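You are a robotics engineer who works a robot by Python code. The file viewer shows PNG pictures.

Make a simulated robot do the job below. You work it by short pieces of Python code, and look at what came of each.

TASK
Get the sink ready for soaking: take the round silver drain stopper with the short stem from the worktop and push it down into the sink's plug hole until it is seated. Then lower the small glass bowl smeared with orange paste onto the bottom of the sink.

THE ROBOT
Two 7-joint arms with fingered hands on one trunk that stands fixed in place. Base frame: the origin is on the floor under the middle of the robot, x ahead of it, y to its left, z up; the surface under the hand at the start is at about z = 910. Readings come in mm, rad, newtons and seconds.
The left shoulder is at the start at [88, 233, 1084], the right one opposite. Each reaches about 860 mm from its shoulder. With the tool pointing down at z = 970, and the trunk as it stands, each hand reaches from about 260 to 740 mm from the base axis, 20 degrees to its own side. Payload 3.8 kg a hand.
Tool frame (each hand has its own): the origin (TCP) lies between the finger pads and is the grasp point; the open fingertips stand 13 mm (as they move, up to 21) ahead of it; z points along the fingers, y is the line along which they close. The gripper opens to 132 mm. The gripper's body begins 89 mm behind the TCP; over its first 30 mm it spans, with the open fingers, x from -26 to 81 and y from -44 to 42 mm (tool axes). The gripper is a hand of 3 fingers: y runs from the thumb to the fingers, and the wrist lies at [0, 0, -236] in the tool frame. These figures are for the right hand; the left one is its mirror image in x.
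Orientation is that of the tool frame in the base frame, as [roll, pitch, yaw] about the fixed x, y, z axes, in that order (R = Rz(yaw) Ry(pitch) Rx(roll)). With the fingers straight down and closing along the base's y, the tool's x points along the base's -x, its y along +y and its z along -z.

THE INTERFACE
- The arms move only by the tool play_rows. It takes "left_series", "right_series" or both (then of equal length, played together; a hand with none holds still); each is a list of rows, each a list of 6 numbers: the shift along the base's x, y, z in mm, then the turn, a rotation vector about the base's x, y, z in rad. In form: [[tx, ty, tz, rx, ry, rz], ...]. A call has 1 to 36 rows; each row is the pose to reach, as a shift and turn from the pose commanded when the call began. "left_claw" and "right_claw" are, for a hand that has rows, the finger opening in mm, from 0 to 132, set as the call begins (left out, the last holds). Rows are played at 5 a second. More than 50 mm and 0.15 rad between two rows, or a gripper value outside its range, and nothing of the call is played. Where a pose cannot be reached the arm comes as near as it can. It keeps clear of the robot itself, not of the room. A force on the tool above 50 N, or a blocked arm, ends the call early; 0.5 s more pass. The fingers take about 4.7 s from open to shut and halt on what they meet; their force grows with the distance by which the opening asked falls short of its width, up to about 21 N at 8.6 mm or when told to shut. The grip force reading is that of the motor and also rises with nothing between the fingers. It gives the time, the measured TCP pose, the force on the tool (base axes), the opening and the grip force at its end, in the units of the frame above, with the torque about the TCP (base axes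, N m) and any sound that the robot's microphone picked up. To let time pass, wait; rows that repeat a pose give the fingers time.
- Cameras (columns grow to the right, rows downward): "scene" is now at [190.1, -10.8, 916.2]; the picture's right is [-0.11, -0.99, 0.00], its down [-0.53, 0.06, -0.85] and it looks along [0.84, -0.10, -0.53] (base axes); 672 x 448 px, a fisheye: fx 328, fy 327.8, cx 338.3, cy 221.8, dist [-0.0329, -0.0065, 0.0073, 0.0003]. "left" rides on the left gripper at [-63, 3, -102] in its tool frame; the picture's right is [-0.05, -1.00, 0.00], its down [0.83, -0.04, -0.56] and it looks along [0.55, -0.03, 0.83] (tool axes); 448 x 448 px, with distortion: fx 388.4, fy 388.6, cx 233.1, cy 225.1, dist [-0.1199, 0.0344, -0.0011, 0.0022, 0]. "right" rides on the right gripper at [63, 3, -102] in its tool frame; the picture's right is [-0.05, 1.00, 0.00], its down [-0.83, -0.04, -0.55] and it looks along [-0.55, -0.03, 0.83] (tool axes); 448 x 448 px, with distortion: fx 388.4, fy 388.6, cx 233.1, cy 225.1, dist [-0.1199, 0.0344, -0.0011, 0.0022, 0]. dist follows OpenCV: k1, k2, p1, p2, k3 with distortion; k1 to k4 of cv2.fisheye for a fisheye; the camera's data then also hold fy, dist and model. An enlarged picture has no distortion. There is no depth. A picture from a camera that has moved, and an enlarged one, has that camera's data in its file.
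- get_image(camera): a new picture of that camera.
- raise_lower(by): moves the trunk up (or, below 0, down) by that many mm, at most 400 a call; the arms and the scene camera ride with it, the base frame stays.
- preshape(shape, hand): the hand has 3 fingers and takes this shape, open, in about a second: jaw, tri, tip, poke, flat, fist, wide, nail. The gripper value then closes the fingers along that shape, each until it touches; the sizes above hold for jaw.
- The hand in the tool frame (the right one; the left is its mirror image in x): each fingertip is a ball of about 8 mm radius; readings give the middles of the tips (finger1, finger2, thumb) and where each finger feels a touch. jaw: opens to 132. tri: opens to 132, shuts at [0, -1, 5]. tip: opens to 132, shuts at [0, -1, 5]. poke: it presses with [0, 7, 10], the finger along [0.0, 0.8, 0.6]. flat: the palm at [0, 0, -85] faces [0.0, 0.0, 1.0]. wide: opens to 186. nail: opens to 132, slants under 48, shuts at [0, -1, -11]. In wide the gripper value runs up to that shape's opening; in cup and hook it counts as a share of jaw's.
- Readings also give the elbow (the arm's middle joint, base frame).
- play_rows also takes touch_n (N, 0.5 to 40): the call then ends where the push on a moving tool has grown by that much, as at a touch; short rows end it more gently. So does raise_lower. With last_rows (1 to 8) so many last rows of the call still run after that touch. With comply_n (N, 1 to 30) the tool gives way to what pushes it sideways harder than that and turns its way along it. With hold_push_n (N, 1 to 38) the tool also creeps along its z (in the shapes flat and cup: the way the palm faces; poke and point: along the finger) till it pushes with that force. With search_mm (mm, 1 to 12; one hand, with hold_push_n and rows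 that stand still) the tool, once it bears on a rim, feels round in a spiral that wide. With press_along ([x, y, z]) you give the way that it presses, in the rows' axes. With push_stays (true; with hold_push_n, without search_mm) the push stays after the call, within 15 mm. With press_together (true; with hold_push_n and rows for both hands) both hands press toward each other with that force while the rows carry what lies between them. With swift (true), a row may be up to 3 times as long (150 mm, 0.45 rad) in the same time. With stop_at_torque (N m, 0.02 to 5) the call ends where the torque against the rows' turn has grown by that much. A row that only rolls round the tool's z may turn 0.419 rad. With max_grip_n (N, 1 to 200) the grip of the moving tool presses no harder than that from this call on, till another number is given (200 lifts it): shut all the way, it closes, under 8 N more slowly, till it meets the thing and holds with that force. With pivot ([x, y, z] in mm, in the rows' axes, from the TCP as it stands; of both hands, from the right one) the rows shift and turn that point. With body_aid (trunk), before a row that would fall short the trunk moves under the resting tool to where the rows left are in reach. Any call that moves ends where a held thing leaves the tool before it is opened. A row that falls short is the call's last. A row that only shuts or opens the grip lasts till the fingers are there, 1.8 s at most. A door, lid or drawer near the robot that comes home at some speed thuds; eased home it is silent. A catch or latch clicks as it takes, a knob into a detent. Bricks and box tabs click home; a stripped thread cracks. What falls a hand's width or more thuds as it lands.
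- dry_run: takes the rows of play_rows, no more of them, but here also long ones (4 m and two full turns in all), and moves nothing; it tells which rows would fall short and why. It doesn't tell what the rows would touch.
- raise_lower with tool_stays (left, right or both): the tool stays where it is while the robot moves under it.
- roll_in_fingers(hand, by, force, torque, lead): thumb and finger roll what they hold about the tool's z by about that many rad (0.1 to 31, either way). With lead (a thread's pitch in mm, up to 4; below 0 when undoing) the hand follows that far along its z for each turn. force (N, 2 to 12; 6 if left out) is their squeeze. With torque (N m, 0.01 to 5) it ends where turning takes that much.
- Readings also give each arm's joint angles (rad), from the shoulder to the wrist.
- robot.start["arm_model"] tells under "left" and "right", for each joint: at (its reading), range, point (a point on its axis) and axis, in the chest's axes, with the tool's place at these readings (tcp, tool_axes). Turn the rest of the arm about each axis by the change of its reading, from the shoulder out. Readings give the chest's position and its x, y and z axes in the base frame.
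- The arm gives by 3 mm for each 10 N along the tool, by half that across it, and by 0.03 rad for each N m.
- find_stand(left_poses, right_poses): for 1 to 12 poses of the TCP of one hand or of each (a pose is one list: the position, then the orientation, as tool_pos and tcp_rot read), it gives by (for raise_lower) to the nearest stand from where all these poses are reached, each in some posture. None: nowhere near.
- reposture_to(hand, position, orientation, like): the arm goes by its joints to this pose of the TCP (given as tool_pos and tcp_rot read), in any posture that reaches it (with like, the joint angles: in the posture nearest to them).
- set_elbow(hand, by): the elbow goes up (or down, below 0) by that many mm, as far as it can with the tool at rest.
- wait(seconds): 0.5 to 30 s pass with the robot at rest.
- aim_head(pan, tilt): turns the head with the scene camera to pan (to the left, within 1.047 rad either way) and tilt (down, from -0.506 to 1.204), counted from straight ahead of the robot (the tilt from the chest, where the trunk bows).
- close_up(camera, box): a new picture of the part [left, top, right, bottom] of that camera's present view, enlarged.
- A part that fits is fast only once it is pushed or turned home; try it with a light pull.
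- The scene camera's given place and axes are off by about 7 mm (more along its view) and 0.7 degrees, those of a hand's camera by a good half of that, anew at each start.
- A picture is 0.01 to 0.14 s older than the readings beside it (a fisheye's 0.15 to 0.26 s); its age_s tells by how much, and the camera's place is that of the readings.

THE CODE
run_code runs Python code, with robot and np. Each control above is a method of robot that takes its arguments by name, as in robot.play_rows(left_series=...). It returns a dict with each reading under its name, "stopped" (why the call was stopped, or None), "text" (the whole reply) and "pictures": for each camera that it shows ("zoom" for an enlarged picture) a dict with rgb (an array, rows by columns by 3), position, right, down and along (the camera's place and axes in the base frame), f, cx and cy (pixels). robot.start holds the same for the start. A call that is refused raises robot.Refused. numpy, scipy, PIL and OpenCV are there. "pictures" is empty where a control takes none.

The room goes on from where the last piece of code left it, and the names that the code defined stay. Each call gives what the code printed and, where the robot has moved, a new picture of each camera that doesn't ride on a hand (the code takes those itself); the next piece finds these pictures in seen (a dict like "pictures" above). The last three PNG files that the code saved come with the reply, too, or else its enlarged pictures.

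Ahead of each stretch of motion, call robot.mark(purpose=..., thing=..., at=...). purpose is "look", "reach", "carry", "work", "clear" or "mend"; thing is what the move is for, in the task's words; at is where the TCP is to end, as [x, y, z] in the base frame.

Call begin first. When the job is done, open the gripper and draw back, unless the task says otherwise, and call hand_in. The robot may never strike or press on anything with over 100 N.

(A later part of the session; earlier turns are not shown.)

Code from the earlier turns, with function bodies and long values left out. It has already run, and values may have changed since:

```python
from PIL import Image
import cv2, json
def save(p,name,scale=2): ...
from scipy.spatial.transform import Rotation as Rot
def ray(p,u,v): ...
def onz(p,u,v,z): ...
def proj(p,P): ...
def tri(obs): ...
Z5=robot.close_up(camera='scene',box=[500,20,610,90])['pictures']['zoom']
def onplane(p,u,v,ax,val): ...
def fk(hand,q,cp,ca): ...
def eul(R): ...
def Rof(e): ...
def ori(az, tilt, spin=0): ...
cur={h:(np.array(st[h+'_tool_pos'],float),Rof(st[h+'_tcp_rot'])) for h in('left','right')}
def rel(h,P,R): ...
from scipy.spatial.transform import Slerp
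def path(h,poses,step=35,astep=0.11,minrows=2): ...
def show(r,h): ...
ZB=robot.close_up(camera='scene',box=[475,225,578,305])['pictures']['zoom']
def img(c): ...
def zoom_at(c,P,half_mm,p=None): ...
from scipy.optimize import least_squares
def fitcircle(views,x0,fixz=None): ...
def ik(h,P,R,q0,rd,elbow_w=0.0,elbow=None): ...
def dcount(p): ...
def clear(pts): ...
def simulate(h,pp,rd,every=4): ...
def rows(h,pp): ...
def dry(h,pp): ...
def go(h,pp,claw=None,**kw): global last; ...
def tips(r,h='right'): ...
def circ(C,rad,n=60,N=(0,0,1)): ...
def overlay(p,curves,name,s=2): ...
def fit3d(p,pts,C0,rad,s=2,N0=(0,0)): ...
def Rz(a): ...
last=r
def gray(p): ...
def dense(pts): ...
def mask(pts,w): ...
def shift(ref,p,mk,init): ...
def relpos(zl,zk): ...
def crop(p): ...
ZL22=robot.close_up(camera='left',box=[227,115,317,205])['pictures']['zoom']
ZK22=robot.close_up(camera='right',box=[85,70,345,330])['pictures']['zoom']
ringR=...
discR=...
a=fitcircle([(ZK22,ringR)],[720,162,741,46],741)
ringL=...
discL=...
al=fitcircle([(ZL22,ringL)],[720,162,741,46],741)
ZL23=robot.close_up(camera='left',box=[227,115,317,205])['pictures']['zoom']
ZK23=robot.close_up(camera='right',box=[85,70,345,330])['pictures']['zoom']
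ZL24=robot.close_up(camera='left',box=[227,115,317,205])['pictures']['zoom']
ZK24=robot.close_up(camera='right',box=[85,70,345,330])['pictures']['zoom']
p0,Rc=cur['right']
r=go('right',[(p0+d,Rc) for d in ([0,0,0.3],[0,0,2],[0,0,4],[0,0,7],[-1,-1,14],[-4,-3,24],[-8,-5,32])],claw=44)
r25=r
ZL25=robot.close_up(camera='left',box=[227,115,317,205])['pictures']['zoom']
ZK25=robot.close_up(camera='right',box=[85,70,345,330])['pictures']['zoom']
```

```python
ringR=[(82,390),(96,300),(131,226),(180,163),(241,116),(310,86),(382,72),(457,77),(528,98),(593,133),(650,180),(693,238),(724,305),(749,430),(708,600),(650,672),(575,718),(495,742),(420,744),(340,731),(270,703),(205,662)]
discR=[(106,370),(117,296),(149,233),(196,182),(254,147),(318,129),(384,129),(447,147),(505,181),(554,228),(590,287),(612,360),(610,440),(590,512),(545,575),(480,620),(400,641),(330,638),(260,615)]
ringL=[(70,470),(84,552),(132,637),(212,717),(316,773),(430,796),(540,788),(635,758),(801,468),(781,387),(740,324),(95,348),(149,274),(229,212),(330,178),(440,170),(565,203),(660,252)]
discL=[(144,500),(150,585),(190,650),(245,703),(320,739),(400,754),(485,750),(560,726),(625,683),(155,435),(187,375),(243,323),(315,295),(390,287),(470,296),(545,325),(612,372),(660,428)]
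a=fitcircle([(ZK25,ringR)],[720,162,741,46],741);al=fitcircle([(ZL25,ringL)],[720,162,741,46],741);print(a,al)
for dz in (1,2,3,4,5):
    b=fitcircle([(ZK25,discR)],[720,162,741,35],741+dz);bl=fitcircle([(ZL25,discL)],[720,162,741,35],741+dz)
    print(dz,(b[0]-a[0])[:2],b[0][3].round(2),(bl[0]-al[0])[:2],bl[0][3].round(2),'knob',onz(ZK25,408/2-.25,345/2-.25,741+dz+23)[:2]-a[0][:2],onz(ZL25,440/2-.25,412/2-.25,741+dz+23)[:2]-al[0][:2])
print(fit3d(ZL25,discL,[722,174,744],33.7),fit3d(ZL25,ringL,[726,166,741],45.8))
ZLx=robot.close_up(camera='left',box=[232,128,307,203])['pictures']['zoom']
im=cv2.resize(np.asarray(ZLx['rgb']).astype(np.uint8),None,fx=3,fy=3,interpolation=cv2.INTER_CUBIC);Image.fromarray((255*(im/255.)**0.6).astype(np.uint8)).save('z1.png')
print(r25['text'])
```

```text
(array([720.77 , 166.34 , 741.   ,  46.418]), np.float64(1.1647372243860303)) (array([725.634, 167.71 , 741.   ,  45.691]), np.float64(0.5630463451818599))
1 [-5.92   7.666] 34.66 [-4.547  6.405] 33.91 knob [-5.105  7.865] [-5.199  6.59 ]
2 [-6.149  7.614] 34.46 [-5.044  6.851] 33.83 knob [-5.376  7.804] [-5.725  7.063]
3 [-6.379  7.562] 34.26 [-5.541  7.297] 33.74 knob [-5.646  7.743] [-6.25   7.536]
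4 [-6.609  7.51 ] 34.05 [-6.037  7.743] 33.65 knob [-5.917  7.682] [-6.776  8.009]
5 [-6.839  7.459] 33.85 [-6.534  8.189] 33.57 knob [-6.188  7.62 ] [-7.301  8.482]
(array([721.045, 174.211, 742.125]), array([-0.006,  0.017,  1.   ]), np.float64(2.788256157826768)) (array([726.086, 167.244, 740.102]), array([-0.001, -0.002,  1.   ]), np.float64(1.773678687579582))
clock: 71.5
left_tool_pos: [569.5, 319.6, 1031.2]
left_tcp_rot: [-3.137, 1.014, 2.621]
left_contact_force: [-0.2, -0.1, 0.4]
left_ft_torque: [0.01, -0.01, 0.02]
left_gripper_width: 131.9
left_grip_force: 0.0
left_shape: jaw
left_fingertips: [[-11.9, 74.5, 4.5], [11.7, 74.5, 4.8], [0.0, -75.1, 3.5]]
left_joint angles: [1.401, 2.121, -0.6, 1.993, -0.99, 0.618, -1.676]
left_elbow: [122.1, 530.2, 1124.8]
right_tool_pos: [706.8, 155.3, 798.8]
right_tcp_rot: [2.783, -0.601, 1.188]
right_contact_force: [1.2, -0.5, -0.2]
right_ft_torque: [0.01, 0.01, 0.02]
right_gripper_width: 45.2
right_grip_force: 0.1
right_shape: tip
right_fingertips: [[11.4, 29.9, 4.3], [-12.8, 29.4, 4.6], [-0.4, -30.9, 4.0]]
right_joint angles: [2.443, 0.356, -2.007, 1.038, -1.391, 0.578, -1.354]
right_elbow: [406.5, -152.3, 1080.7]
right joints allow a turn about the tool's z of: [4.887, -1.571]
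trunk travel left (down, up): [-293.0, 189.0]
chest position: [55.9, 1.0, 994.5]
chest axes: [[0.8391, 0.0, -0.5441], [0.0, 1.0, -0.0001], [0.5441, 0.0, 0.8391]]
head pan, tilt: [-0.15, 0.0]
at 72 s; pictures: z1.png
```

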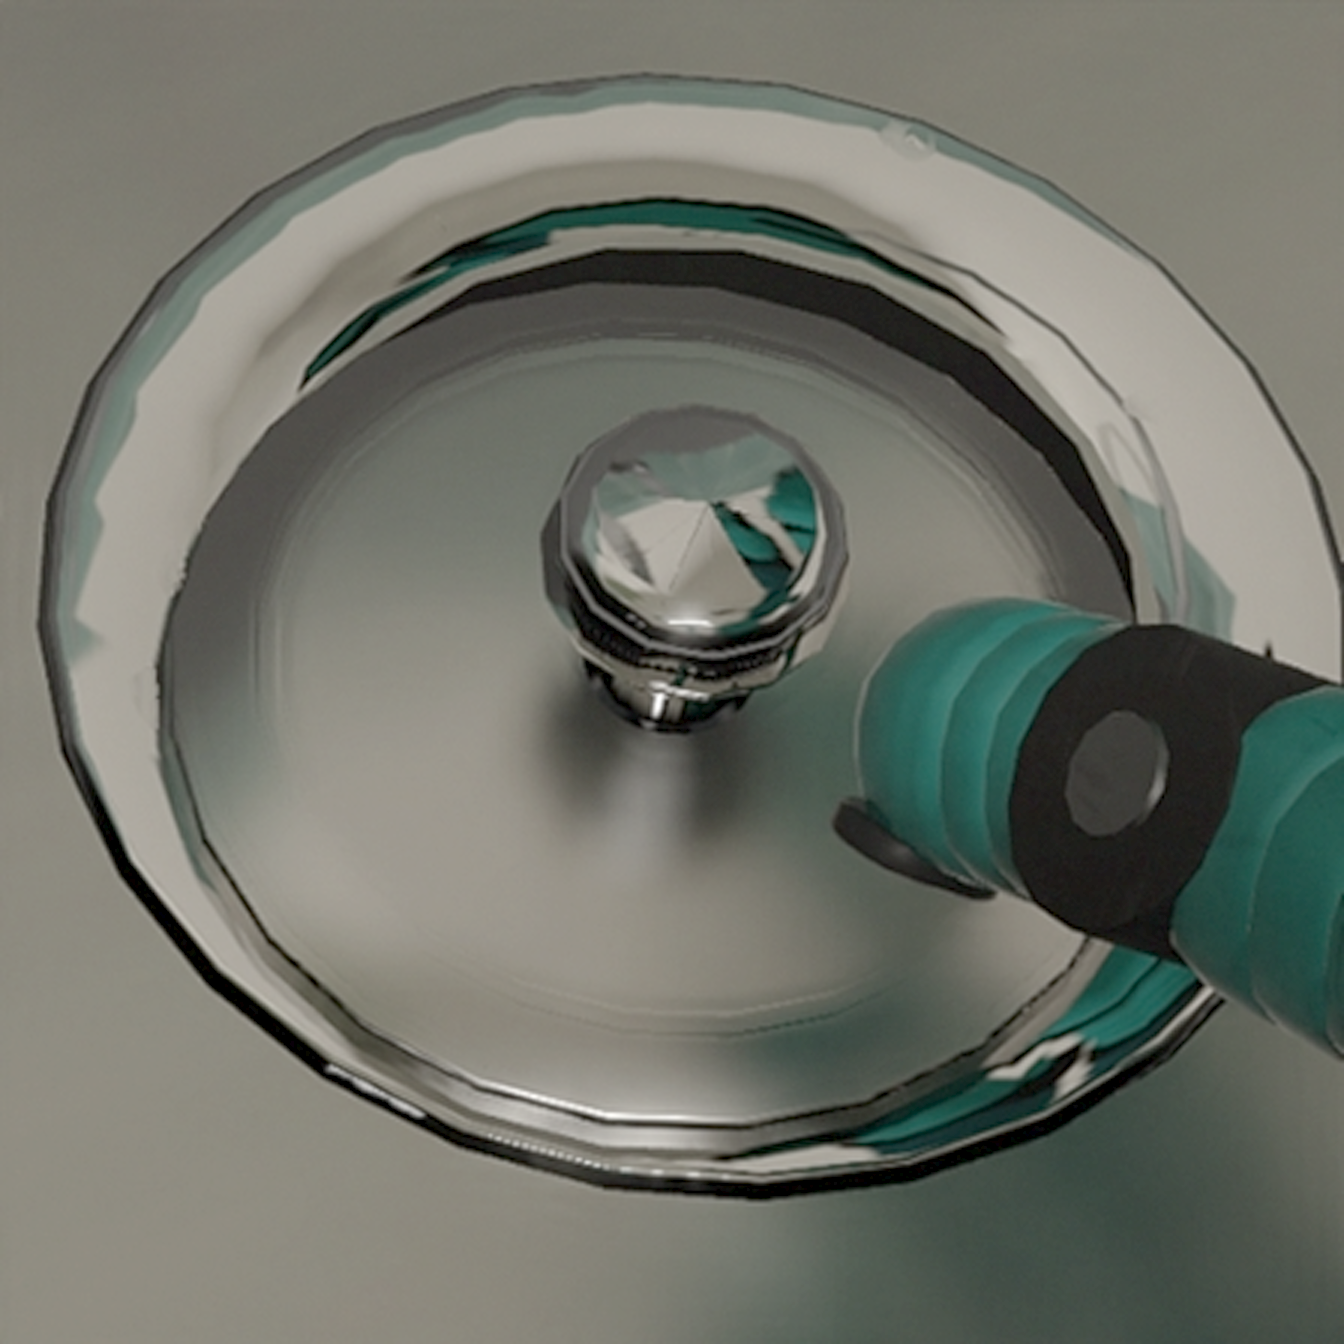

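```python
Rc=Rof(r25['right_tcp_rot']);cur['right']=(np.array(r25['right_tool_pos']),Rc)
cp=Rc@np.array([-4.4,-32,13.3]);print(cp,cur['right'][0]+cp)
dmove=np.array([6.2,-7.5,0])
Kt=np.array([715.8,172.1,766.5])-0.1*dmove
Pt=Kt-cp;print(Pt)
robot.mark(purpose='mend',thing='round silver drain stopper',at=[float(x) for x in Pt+dmove])
pp=path('right',[(Pt+[0,0,6],Rc)],step=10)
print(dry('right',pp+[(Pt+dmove-[0,0,20],Rc)]))
r=go('right',pp)
ZL26=robot.close_up(camera='left',box=[227,115,317,205])['pictures']['zoom'];save(ZL26,'z1.png')
R26=img('right');save(R26,'r.png')
```

```text
[-19.819  18.506 -22.022] [686.981 173.806 776.778]
[734.999 154.344 788.522]
every row is in reach
right fingertips at the last pose, as now bent (base frame): [[771.0, 142.0, 780.0], [764.0, 123.0, 767.0], [719.0, 165.0, 757.0]]
stopped None clock 72.7
  tool_pos [735.0, 154.3, 793.6]
  tcp_rot [2.785, -0.603, 1.188]
  contact_force [-0.1, -0.4, -0.2]
  ft_torque [0.0, 0.0, 0.02]
  gripper_width 45.0
  grip_force 0.1
  fingertips [[11.4, 29.9, 4.3], [-12.8, 29.4, 4.6], [-0.4, -30.9, 4.0]]
  joint angles [2.358, 0.304, -1.922, 0.829, -1.316, 0.635, -1.562]
  elbow [410.3, -143.9, 1046.3]
  chest [55.9, 0.9, 994.5] [0.8391, 0.0, -0.544]
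  > right joints allow a turn about the tool's z of: [4.887, -1.396]
at 73 s; pictures: scene, z1.png, r.png
```

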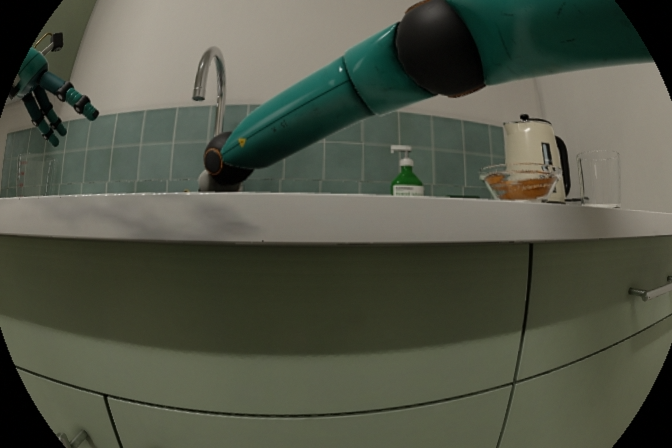

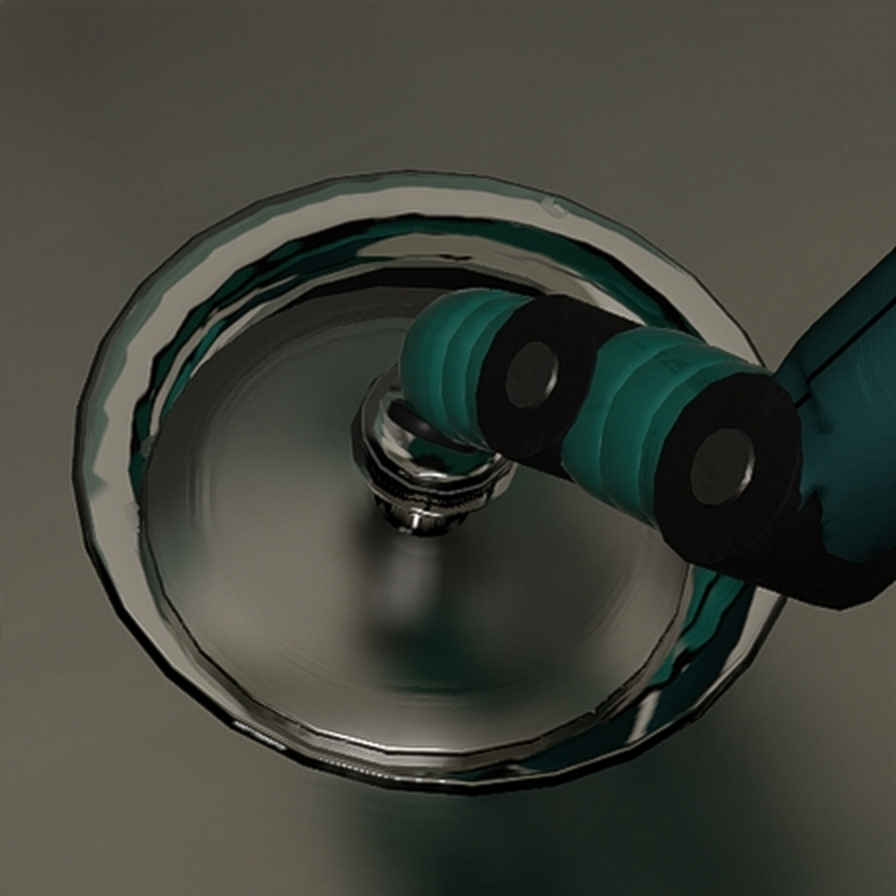

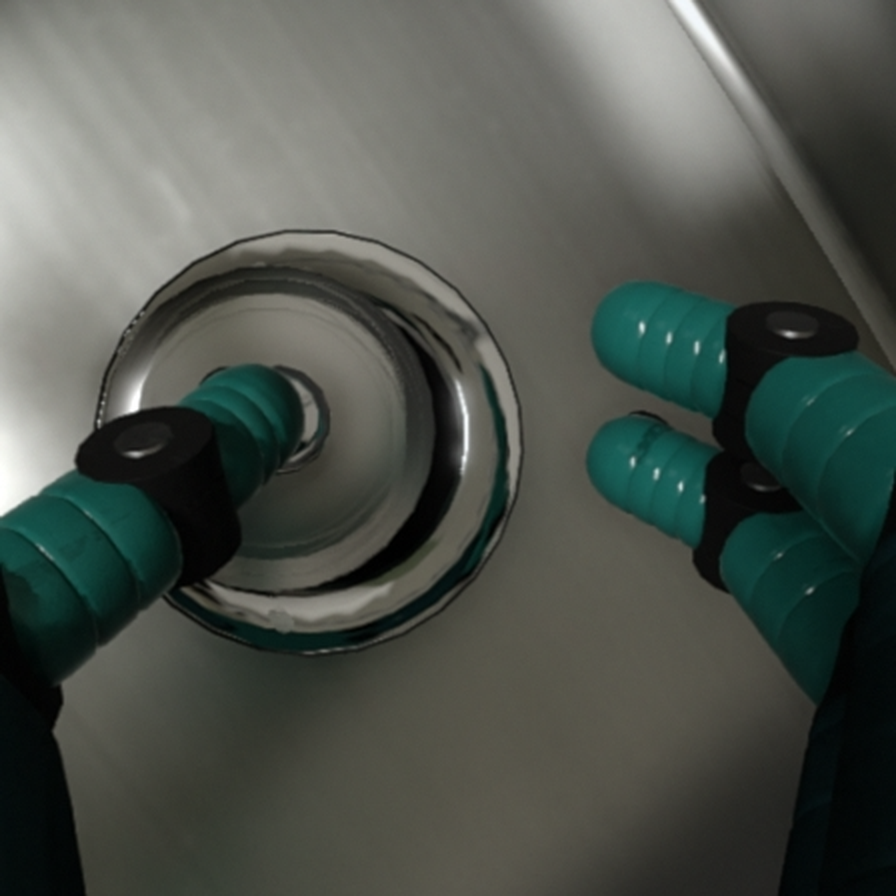

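```python
p0,Rc=cur['right']
r=go('right',[(p0+[0,0,-2],Rc)]+[(p0+[0,0,-3],Rc)]*4+[(p0+[0,0,-3]+dmove*f,Rc) for f in (.15,.4,.65,.88,1,1)],hold_push_n=4,press_along=[0,0,-1]);r27=r
ZL27=robot.close_up(camera='left',box=[227,115,317,205])['pictures']['zoom'];save(ZL27,'z1.png')
ZK27=robot.close_up(camera='right',box=[15,90,265,340])['pictures']['zoom'];save(ZK27,'z2.png')
print(relpos(ZL27,None))
```

```text
stopped None clock 75.1
  tool_pos [740.3, 148.3, 790.8]
  tcp_rot [2.789, -0.606, 1.188]
  contact_force [-0.2, 0.1, 3.3]
  ft_torque [0.05, 0.05, 0.0]
  gripper_width 44.5
  grip_force 0.1
  fingertips [[11.4, 29.9, 4.3], [-12.8, 29.4, 4.6], [-0.4, -30.9, 4.0]]
  joint angles [2.339, 0.312, -1.908, 0.81, -1.306, 0.634, -1.599]
  elbow [413.1, -144.5, 1041.4]
  chest [55.6, 0.9, 994.5] [0.8392, 0.0, -0.5438]
  > right_touch: [-, -, [-4.2, -34.7, 13.8]]
  > right joints allow a turn about the tool's z of: [4.887, -1.396]
(3.0, {'L': (array([4.526, 1.393]), (np.float64(0.98), np.float64(0.49)))})
at 75 s; pictures: scene, z1.png, z2.png
```

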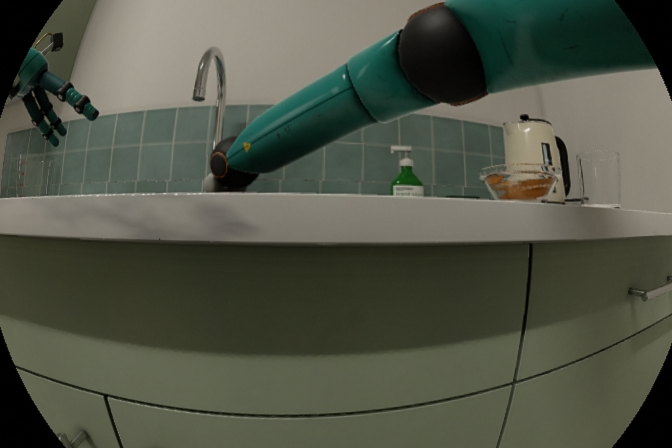

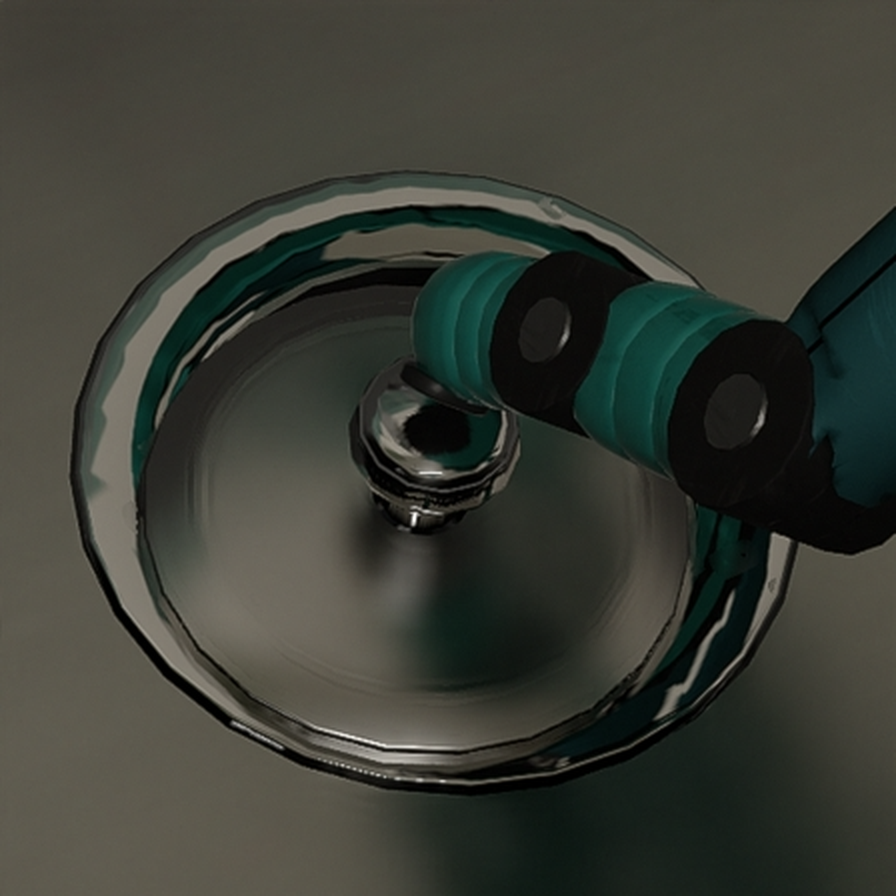

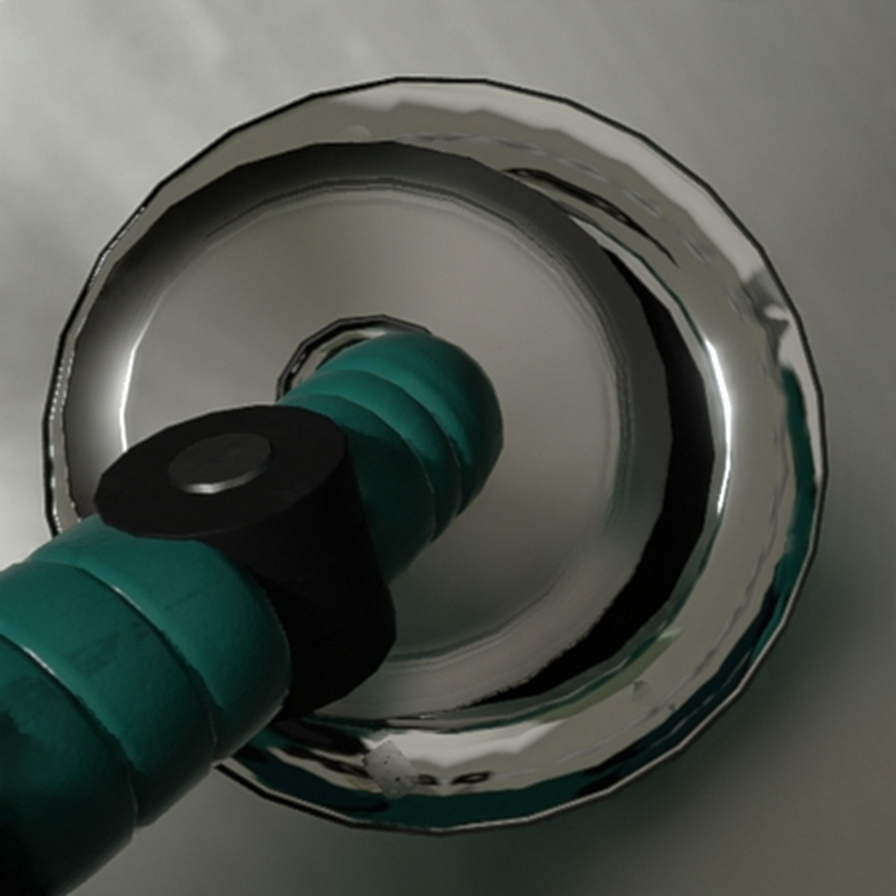

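```python
p0,Rc=cur['right']
u=dmove/np.linalg.norm(dmove);bo=Rc@np.array([-0.4,-30.9,4.0]);print(bo)
K=np.array([715.8,172.1,762.5])
Pa=K-u*23-bo;Pb=K+dmove-u*19.7-bo;print(Pa,Pb)
cur['right']=(p0-[0,0,2.5],Rc)   # the aim lies a little under the measured pose while it pushes
robot.mark(purpose='mend',thing='round silver drain stopper',at=[float(x) for x in Pb])
pp=[(p0+[0,0,3],Rc),(np.r_[(p0[:2]*.7+Pa[:2]*.3),797],Rc),(np.r_[(p0[:2]*.25+Pa[:2]*.75),797],Rc),(np.r_[Pa[:2],793],Rc),(np.r_[Pa[:2],784],Rc),(np.r_[Pa[:2],777],Rc),(Pa,Rc)]
pp+=[(Pa+(Pb-Pa)*f,Rc) for f in (.2,.45,.7,.9,1)]
r=go('right',pp);r28=r;print(tips(r))
ZL28=robot.close_up(camera='left',box=[227,115,317,205])['pictures']['zoom'];save(ZL28,'z1.png')
ZK28=robot.close_up(camera='right',box=[55,75,315,335])['pictures']['zoom'];save(ZK28,'z2.png')
print(relpos(ZL28,None))
```

```text
[-22.673  17.632 -12.084]
[723.818 172.195 774.584] [732.121 162.152 774.584]
stopped None clock 77.8
  tool_pos [732.7, 160.2, 774.9]
  tcp_rot [2.785, -0.602, 1.19]
  contact_force [-0.5, 0.2, -0.4]
  ft_torque [0.03, 0.0, 0.0]
  gripper_width 43.9
  grip_force 0.0
  fingertips [[11.4, 29.9, 4.3], [-12.8, 29.4, 4.6], [-0.4, -30.9, 4.0]]
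  joint angles [2.325, 0.272, -1.923, 0.799, -1.34, 0.618, -1.548]
  elbow [410.5, -137.2, 1029.7]
  chest [55.9, 0.9, 994.5] [0.8391, 0.0, -0.544]
  > right joints allow a turn about the tool's z of: [4.887, -1.396]
[[762.249 154.583 786.637]
 [754.594 136.44  772.557]
 [710.051 177.778 762.694]]
(3.0, {'L': (array([3.581, 2.306]), (np.float64(0.94), np.float64(0.64)))})
at 78 s; pictures: scene, z1.png, z2.png
```

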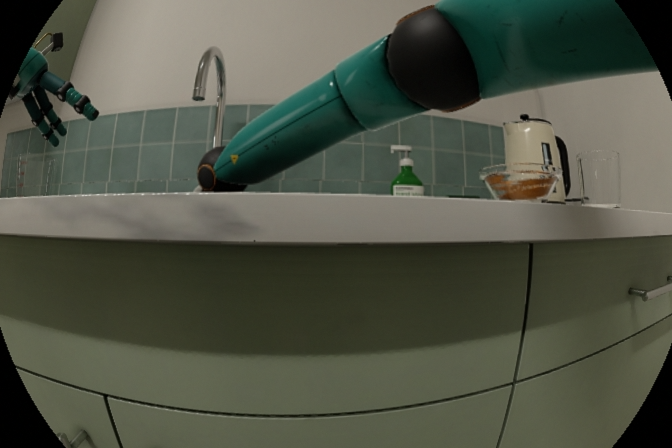

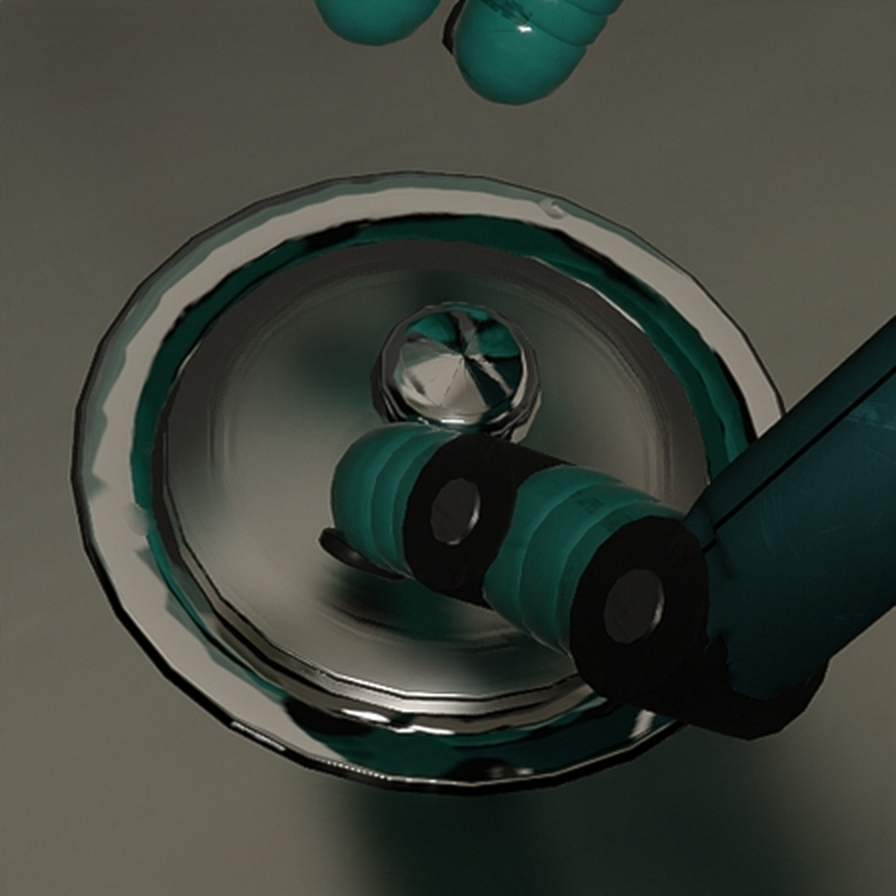

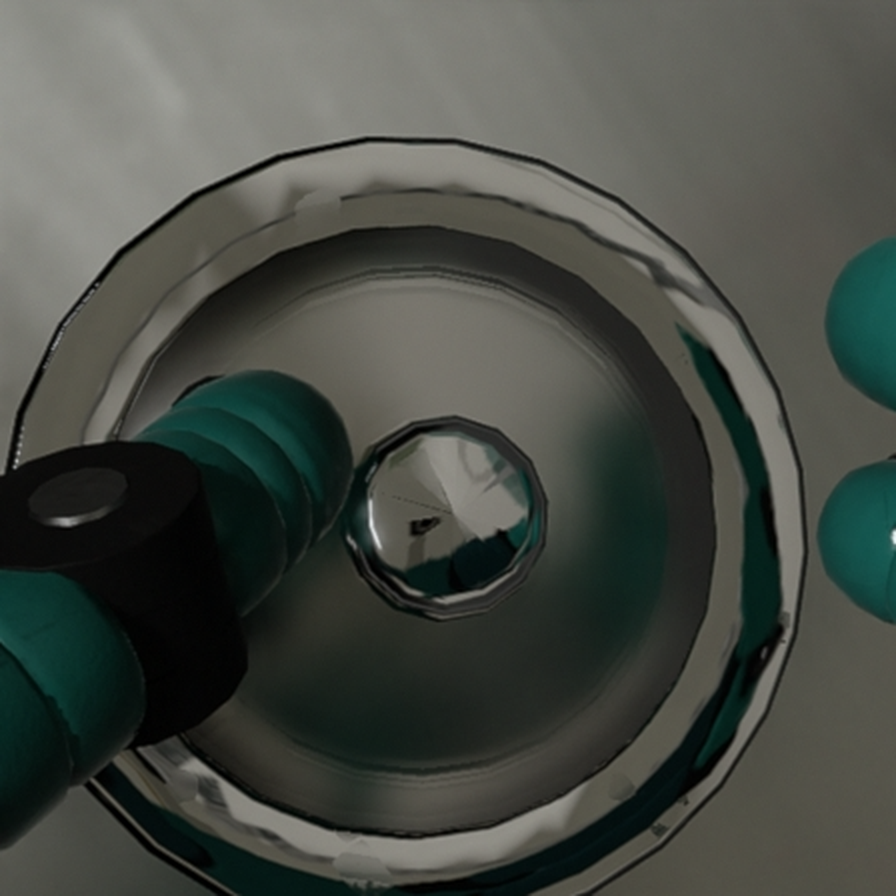

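```python
ringR=[(20,408),(62,320),(120,248),(195,192),(280,155),(368,137),(458,139),(545,160),(622,198),(690,251),(744,315),(782,392),(803,472),(807,556),(797,630),(770,715),(720,793),(660,853),(120,817)]
discR=[(150,362),(200,303),(262,260),(333,233),(408,225),(482,233),(551,258),(612,297),(661,350),(695,412),(715,480),(717,550),(702,622),(670,690),(620,750),(560,795),(490,824),(415,835),(335,828),(260,803)]
ringL=[(70,470),(84,552),(132,637),(212,717),(316,773),(430,795),(540,787),(635,757),(779,387),(739,324),(95,346),(149,272),(229,210),(330,176),(440,170),(565,202),(660,250)]
discL=[(165,465),(176,535),(212,597),(268,648),(342,684),(421,699),(504,694),(580,670),(178,378),(213,318),(272,272),(343,245),(420,238),(497,248),(572,278),(636,323),(684,382),(708,450)]
a=fitcircle([(ZK28,ringR)],[720,162,741,46],741);al=fitcircle([(ZL28,ringL)],[720,162,741,46],741);print(a,al)
for dz in (3,4):
    b=fitcircle([(ZK28,discR)],[720,162,741,35],741+dz);bl=fitcircle([(ZL28,discL)],[720,162,741,35],741+dz)
    print(dz,(b[0]-a[0])[:2],b[0][3].round(2),(bl[0]-al[0])[:2],bl[0][3].round(2),'knob',onz(ZK28,455/2-.25,514/2-.25,741+dz+23)[:2]-a[0][:2],onz(ZL28,464/2-.25,357/2-.25,741+dz+23)[:2]-al[0][:2])
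```

```text
(array([718.704, 164.982, 741.   ,  46.531]), np.float64(0.36606524517671346)) (array([725.795, 167.674, 741.   ,  45.702]), np.float64(0.5236585373321176))
3 [-0.94  1.2 ] 34.72 [-0.398  0.998] 33.83 knob [-0.919  1.19 ] [-1.065  1.033]
4 [-1.06   1.226] 34.49 [-0.908  1.46 ] 33.74 knob [-1.061  1.222] [-1.605  1.523]
at 78 s; pictures: none, as the robot has not moved
```

```python
p0,Rc=cur['right']
bias=np.array([0.3,-1.2,0.3])   # measured minus aimed
cp=Rc@np.array([-4.2,-34.7,13.8])
Pp=np.array([721.3-1.8,164-1.0,767.3])-cp-bias;print(Pp)
robot.mark(purpose='work',thing='round silver drain stopper',at=[float(x) for x in Pp])
pp=[(p0+u*1.2,Rc),(p0+u*1.2,Rc),(p0-u*2.5+[0,0,1],Rc),(p0-u*3+[0,0,10],Rc),(p0-u*2+[0,0,19],Rc),(np.r_[(p0[:2]+Pp[:2])/2,798],Rc),(np.r_[Pp[:2],797],Rc),(np.r_[Pp[:2],794],Rc)]
print(dry('right',pp+[(Pp-[0,0,20],Rc)]))
r=go('right',pp)
ZL29=robot.close_up(camera='left',box=[227,115,317,205])['pictures']['zoom'];save(ZL29,'z1.png')
ZK29=robot.close_up(camera='right',box=[15,90,265,340])['pictures']['zoom'];save(ZK29,'z2.png')
```

```text
[740.972 143.844 789.886]
every row is in reach
right fingertips at the last pose, as now bent (base frame): [[772.0, 137.0, 782.0], [765.0, 119.0, 768.0], [719.0, 160.0, 758.0]]
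stopped None clock 79.7
  tool_pos [741.8, 141.8, 793.8]
  tcp_rot [2.785, -0.602, 1.19]
  contact_force [0.6, 1.0, 0.1]
  ft_torque [0.0, 0.02, 0.03]
  gripper_width 43.9
  grip_force 0.1
  fingertips [[11.4, 29.9, 4.3], [-12.8, 29.4, 4.6], [-0.4, -30.9, 4.0]]
  joint angles [2.34, 0.332, -1.894, 0.827, -1.325, 0.642, -1.595]
  elbow [412.5, -151.0, 1043.9]
  chest [55.9, 0.9, 994.5] [0.8391, 0.0, -0.544]
  > right joints allow a turn about the tool's z of: [4.887, -1.396]
at 80 s; pictures: scene, z1.png, z2.png
```

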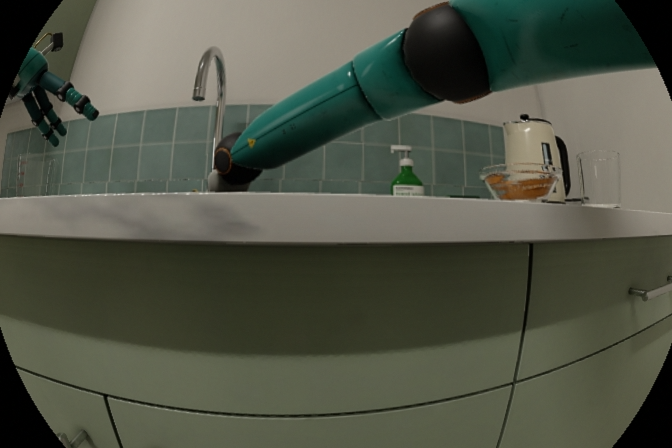

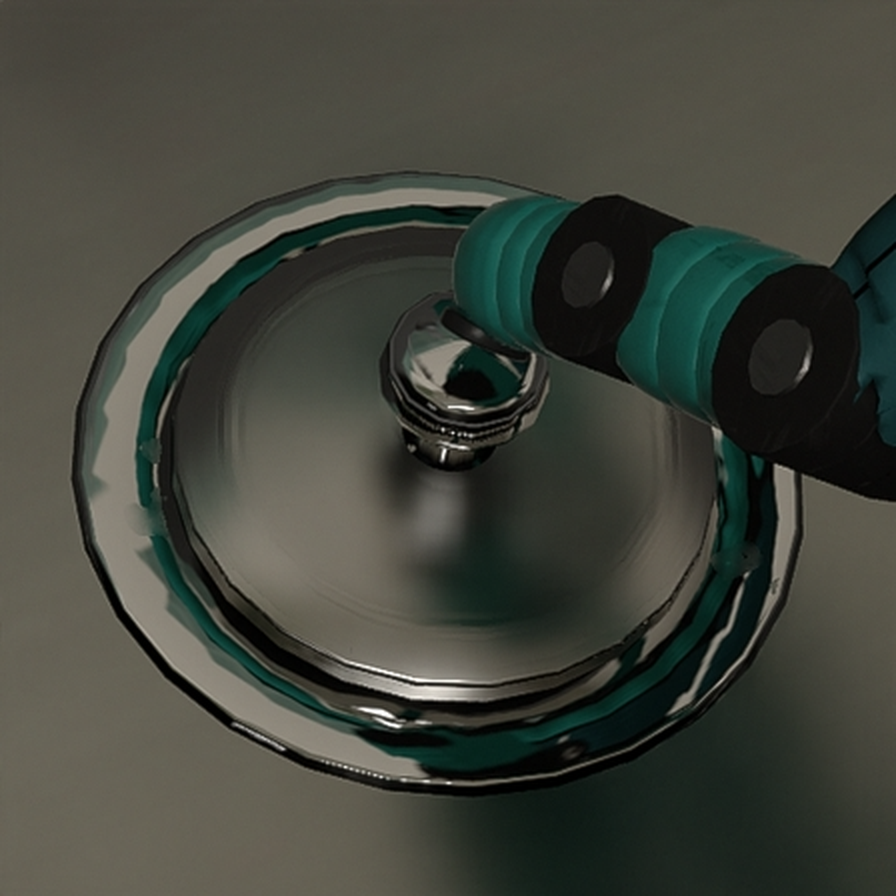

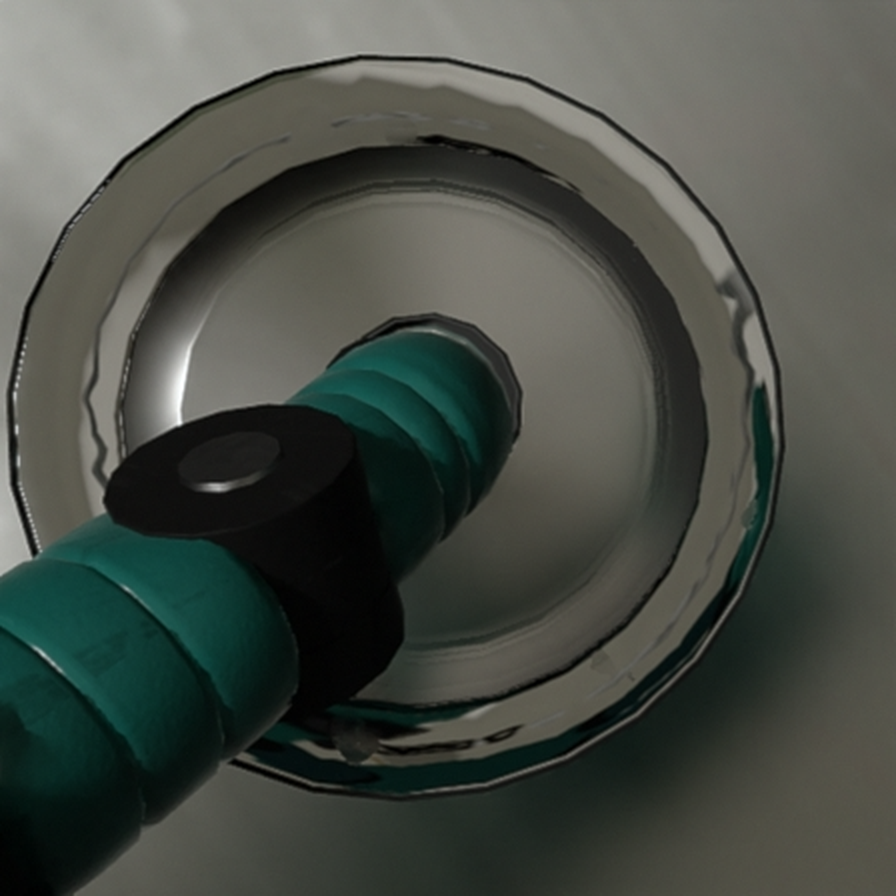

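```python
p0,Rc=cur['right']
r=go('right',[(p0+[0.5,0.8,-1.5],Rc)]*10,hold_push_n=20,press_along=[0,0,-1]);r30=r
print(clear(fk('right',r['right_joint angles'],r['chest position'],r['chest axes'])[2]))
ZL30=robot.close_up(camera='left',box=[227,115,317,205])['pictures']['zoom'];save(ZL30,'z1.png')
p0,Rc2=cur['right']
robot.mark(purpose='clear',thing='round silver drain stopper',at=[722,130,840])
r=go('right',[(p0+d,Rc2) for d in ([0,0,8],[0,0,19],[0,0,32],[-8,-5,50],[-20,-12,68])]);r31=r
cur['right']=(np.array(r['right_tool_pos']),Rof(r['right_tcp_rot']))
ZL31=robot.close_up(camera='left',box=[227,115,317,205])['pictures']['zoom'];save(ZL31,'z2.png')
ZK31=zoom_at('right',[720,166,742],58);save(ZK31,'z3.png')
```

```text
stopped None clock 82.2
  tool_pos [742.4, 142.6, 790.4]
  tcp_rot [2.794, -0.623, 1.185]
  contact_force [-3.1, -3.1, 21.5]
  ft_torque [0.3, 0.48, 0.11]
  gripper_width 43.8
  grip_force 0.1
  fingertips [[11.4, 29.9, 4.3], [-12.8, 29.4, 4.6], [0.2, -30.5, 3.2]]
  joint angles [2.32, 0.33, -1.883, 0.817, -1.325, 0.621, -1.604]
  elbow [415.2, -152.0, 1036.4]
  chest [54.9, 0.5, 995.5] [0.8402, 0.0003, -0.5423]
  > right_mean force: [-3.67, -0.99, 17.64]
  > right_touch: [-, -, [-5.2, -32.7, 14.1]]
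  > right joints allow a turn about the tool's z of: [4.887, -1.396]
[119, 87]
stopped None clock 83.9
  tool_pos [722.1, 130.1, 842.9]
  tcp_rot [2.781, -0.602, 1.19]
  contact_force [0.3, -0.4, -0.1]
  ft_torque [-0.05, 0.0, 0.01]
  gripper_width 44.7
  grip_force 0.0
  fingertips [[11.4, 29.9, 4.3], [-12.8, 29.4, 4.6], [0.3, -31.2, 4.5]]
  joint angles [2.454, 0.447, -1.904, 1.035, -1.361, 0.67, -1.482]
  elbow [409.9, -179.7, 1092.7]
  chest [55.4, -0.4, 994.2] [0.839, 0.0, -0.5441]
  > right joints allow a turn about the tool's z of: [4.887, -1.396]
at 84 s; pictures: scene, z1.png, z2.png, z3.png
```

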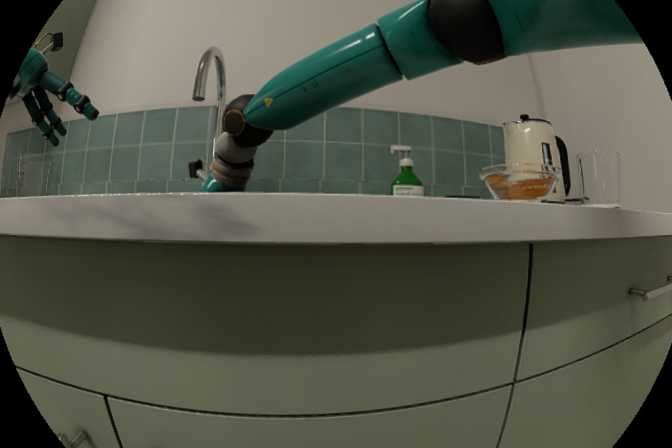

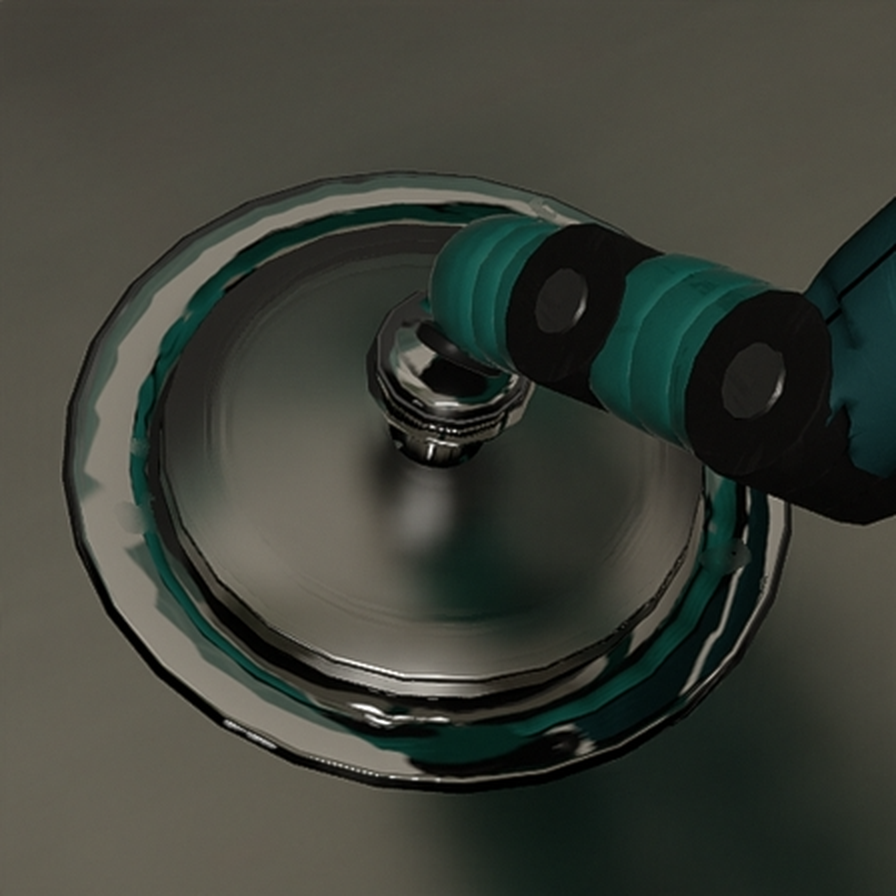

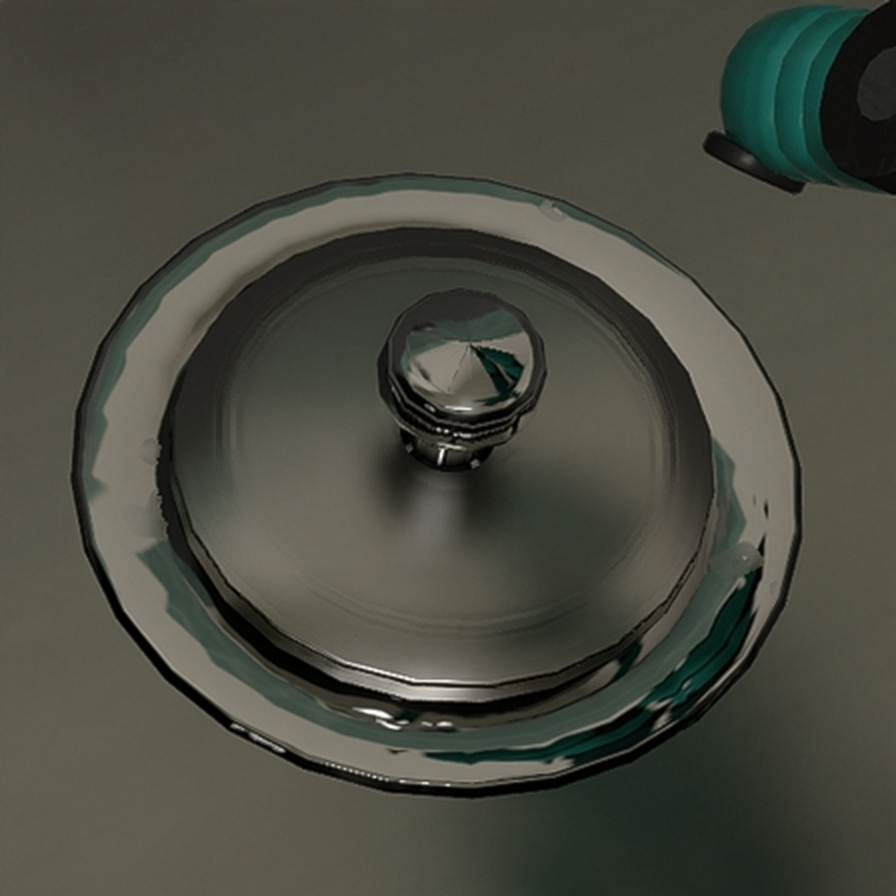

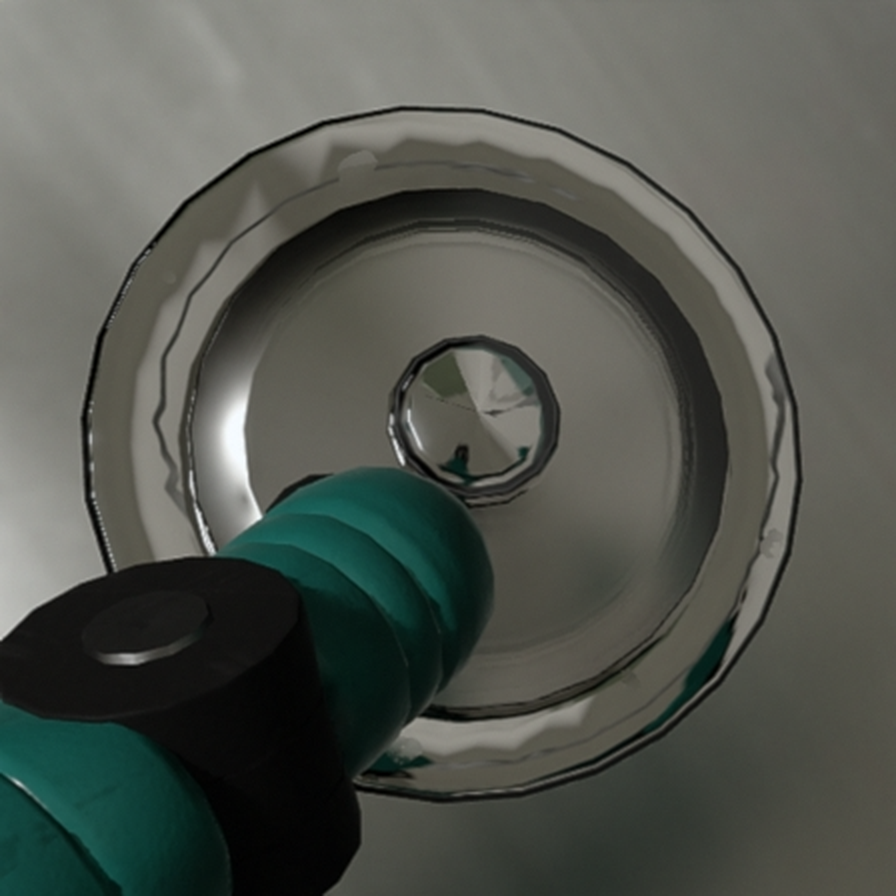

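```python
rimB=[(93,508),(130,488),(250,482),(400,483),(600,491),(800,505),(1000,530),(1100,550),(1137,572),(1080,586),(950,584),(800,578),(600,566),(400,552),(200,532)]
rim5=[(146,708),(200,684),(350,657),(550,638),(750,632),(880,635),(950,644),(973,657)]
for z in (943,945,947): print(fitcircle([(ZB,rimB)],[432,-235,z,44],z))
def fitpx(views,x0):
    def res(x):
        out=[]
        for p,pts in views:
            c=proj(p,circ(x[:3],x[3],1440))
            for u_,v_ in pts:
                q=np.array([(u_+.5)/2-.5,(v_+.5)/2-.5]);i=np.linalg.norm(c[:-1]-q,axis=1).argmin()
                t=c[i+1]-c[i];t/=np.linalg.norm(t);e=q-c[i];out.append(t[0]*e[1]-t[1]*e[0])
        return out
    o=least_squares(res,x0);return o.x,np.abs(o.fun).max()
print(fitpx([(ZB,rimB),(Z5,rim5)],[432,-235,945,44]))
RB=ori(0,0,-180)
Rn=cur['right'][1];sl=Slerp([0,1],Rot.from_matrix([Rn,RB]))
PB=np.array([440,-235,1000.])
pp=path('right',[([675,75,935],sl(.15).as_matrix()),([580,-70,1015],sl(.55).as_matrix()),(PB,RB)],step=34,astep=0.1)
print(len(pp),dry('right',pp+[([432,-235,940],RB),([470,-190,1010],RB),([600,40,990],ori(25,0,-180)),([612,62,770],ori(28,0,-180))]))
simulate('right',pp,last)
```

```text
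(array([ 412.556, -214.017,  943.   ,   39.125]), np.float64(4.929995592095246))
(array([ 397.029, -200.023,  945.   ,   36.379]), np.float64(4.584032418204586))
(array([ 381.502, -186.029,  947.   ,   33.634]), np.float64(4.238067861635912))
(array([ 423.521, -224.635,  941.48 ,   42.885]), np.float64(4.915311961607257))
19 every row is in reach
right fingertips at the last pose, as now bent (base frame): [[637.0, 42.0, 765.0], [616.0, 31.0, 765.0], [598.0, 90.0, 766.0]]
0 [717. 125. 855.] [ 2.48  0.47 -1.9   1.06 -1.35  0.7  -1.46] 0.0 elbow [ 407. -184. 1100.] wrist [ 594.   42. 1039.] [168, 145]
4 [670.  68. 941.] [ 2.69  0.66 -1.9   1.29 -1.25  0.91 -1.29] 0.0 elbow [ 380. -233. 1172.] wrist [ 557.    6. 1139.] [221, 229]
8 [ 613.  -22. 1003.] [ 2.85  0.86 -1.92  1.44 -1.09  1.18 -1.13] 0.0 elbow [ 341. -291. 1218.] wrist [ 524.  -55. 1220.] [254, 303]
12 [ 546. -115. 1015.] [ 2.97  1.08 -1.98  1.63 -1.    1.38 -0.94] 0.0 elbow [ 301. -358. 1230.] wrist [ 492. -128. 1245.] [271, 320]
16 [ 468. -205. 1007.] [ 2.97  1.36 -1.91  1.83 -0.97  1.62 -0.7 ] 0.0 elbow [ 266. -435. 1200.] wrist [ 454. -207. 1243.] [273, 302]
18 [ 440. -235. 1000.] [ 2.97  1.47 -1.9   1.9  -0.96  1.69 -0.62] 0.0 elbow [ 250. -460. 1184.] wrist [ 440. -235. 1236.] [274, 293]
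at 84 s; pictures: scene
```

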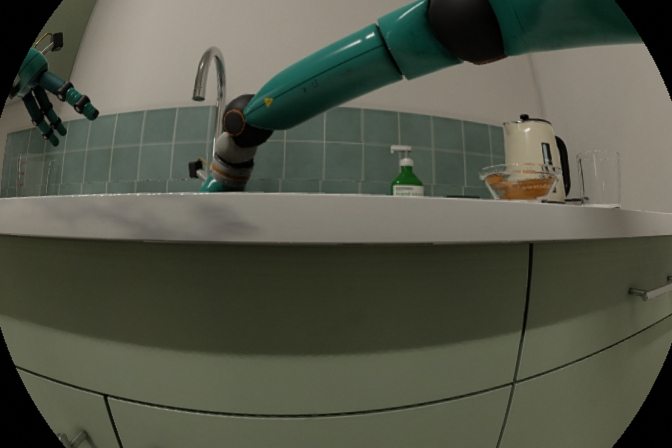

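```python
PB=np.array([436,-226,995.])
pp=path('right',[([675,75,935],sl(.15).as_matrix()),([580,-70,1015],sl(.55).as_matrix()),(PB,RB)],step=34,astep=0.1)
robot.mark(purpose='reach',thing='small glass bowl smeared with orange paste',at=[428,-229,940])
r=go('right',pp,claw=118,max_grip_n=12);r32=r
R32=img('right');save(R32,'r.png')
ZB32=robot.close_up(camera='right',box=[60,0,400,340])['pictures']['zoom'];save(ZB32,'z1.png')
ZS32=robot.close_up(camera='scene',box=[440,80,600,220])['pictures']['zoom'];save(ZS32,'z2.png')
```

```text
stopped None clock 88.1
  tool_pos [436.9, -225.2, 995.1]
  tcp_rot [-3.136, -0.004, 0.002]
  contact_force [-0.5, 0.3, 0.0]
  ft_torque [-0.02, -0.03, 0.04]
  gripper_width 117.7
  grip_force 0.1
  fingertips [[12.4, 66.8, 4.3], [-11.4, 67.1, 5.2], [0.1, -68.0, 3.7]]
  joint angles [2.709, 1.477, -1.569, 1.932, -1.009, 1.763, -0.524]
  elbow [270.4, -466.7, 1160.7]
  chest [56.6, 0.6, 995.8] [0.8394, 0.0, -0.5435]
  > right joints allow a turn about the tool's z of: [3.491, -2.618]
at 88 s; pictures: scene, r.png, z1.png, z2.png
```

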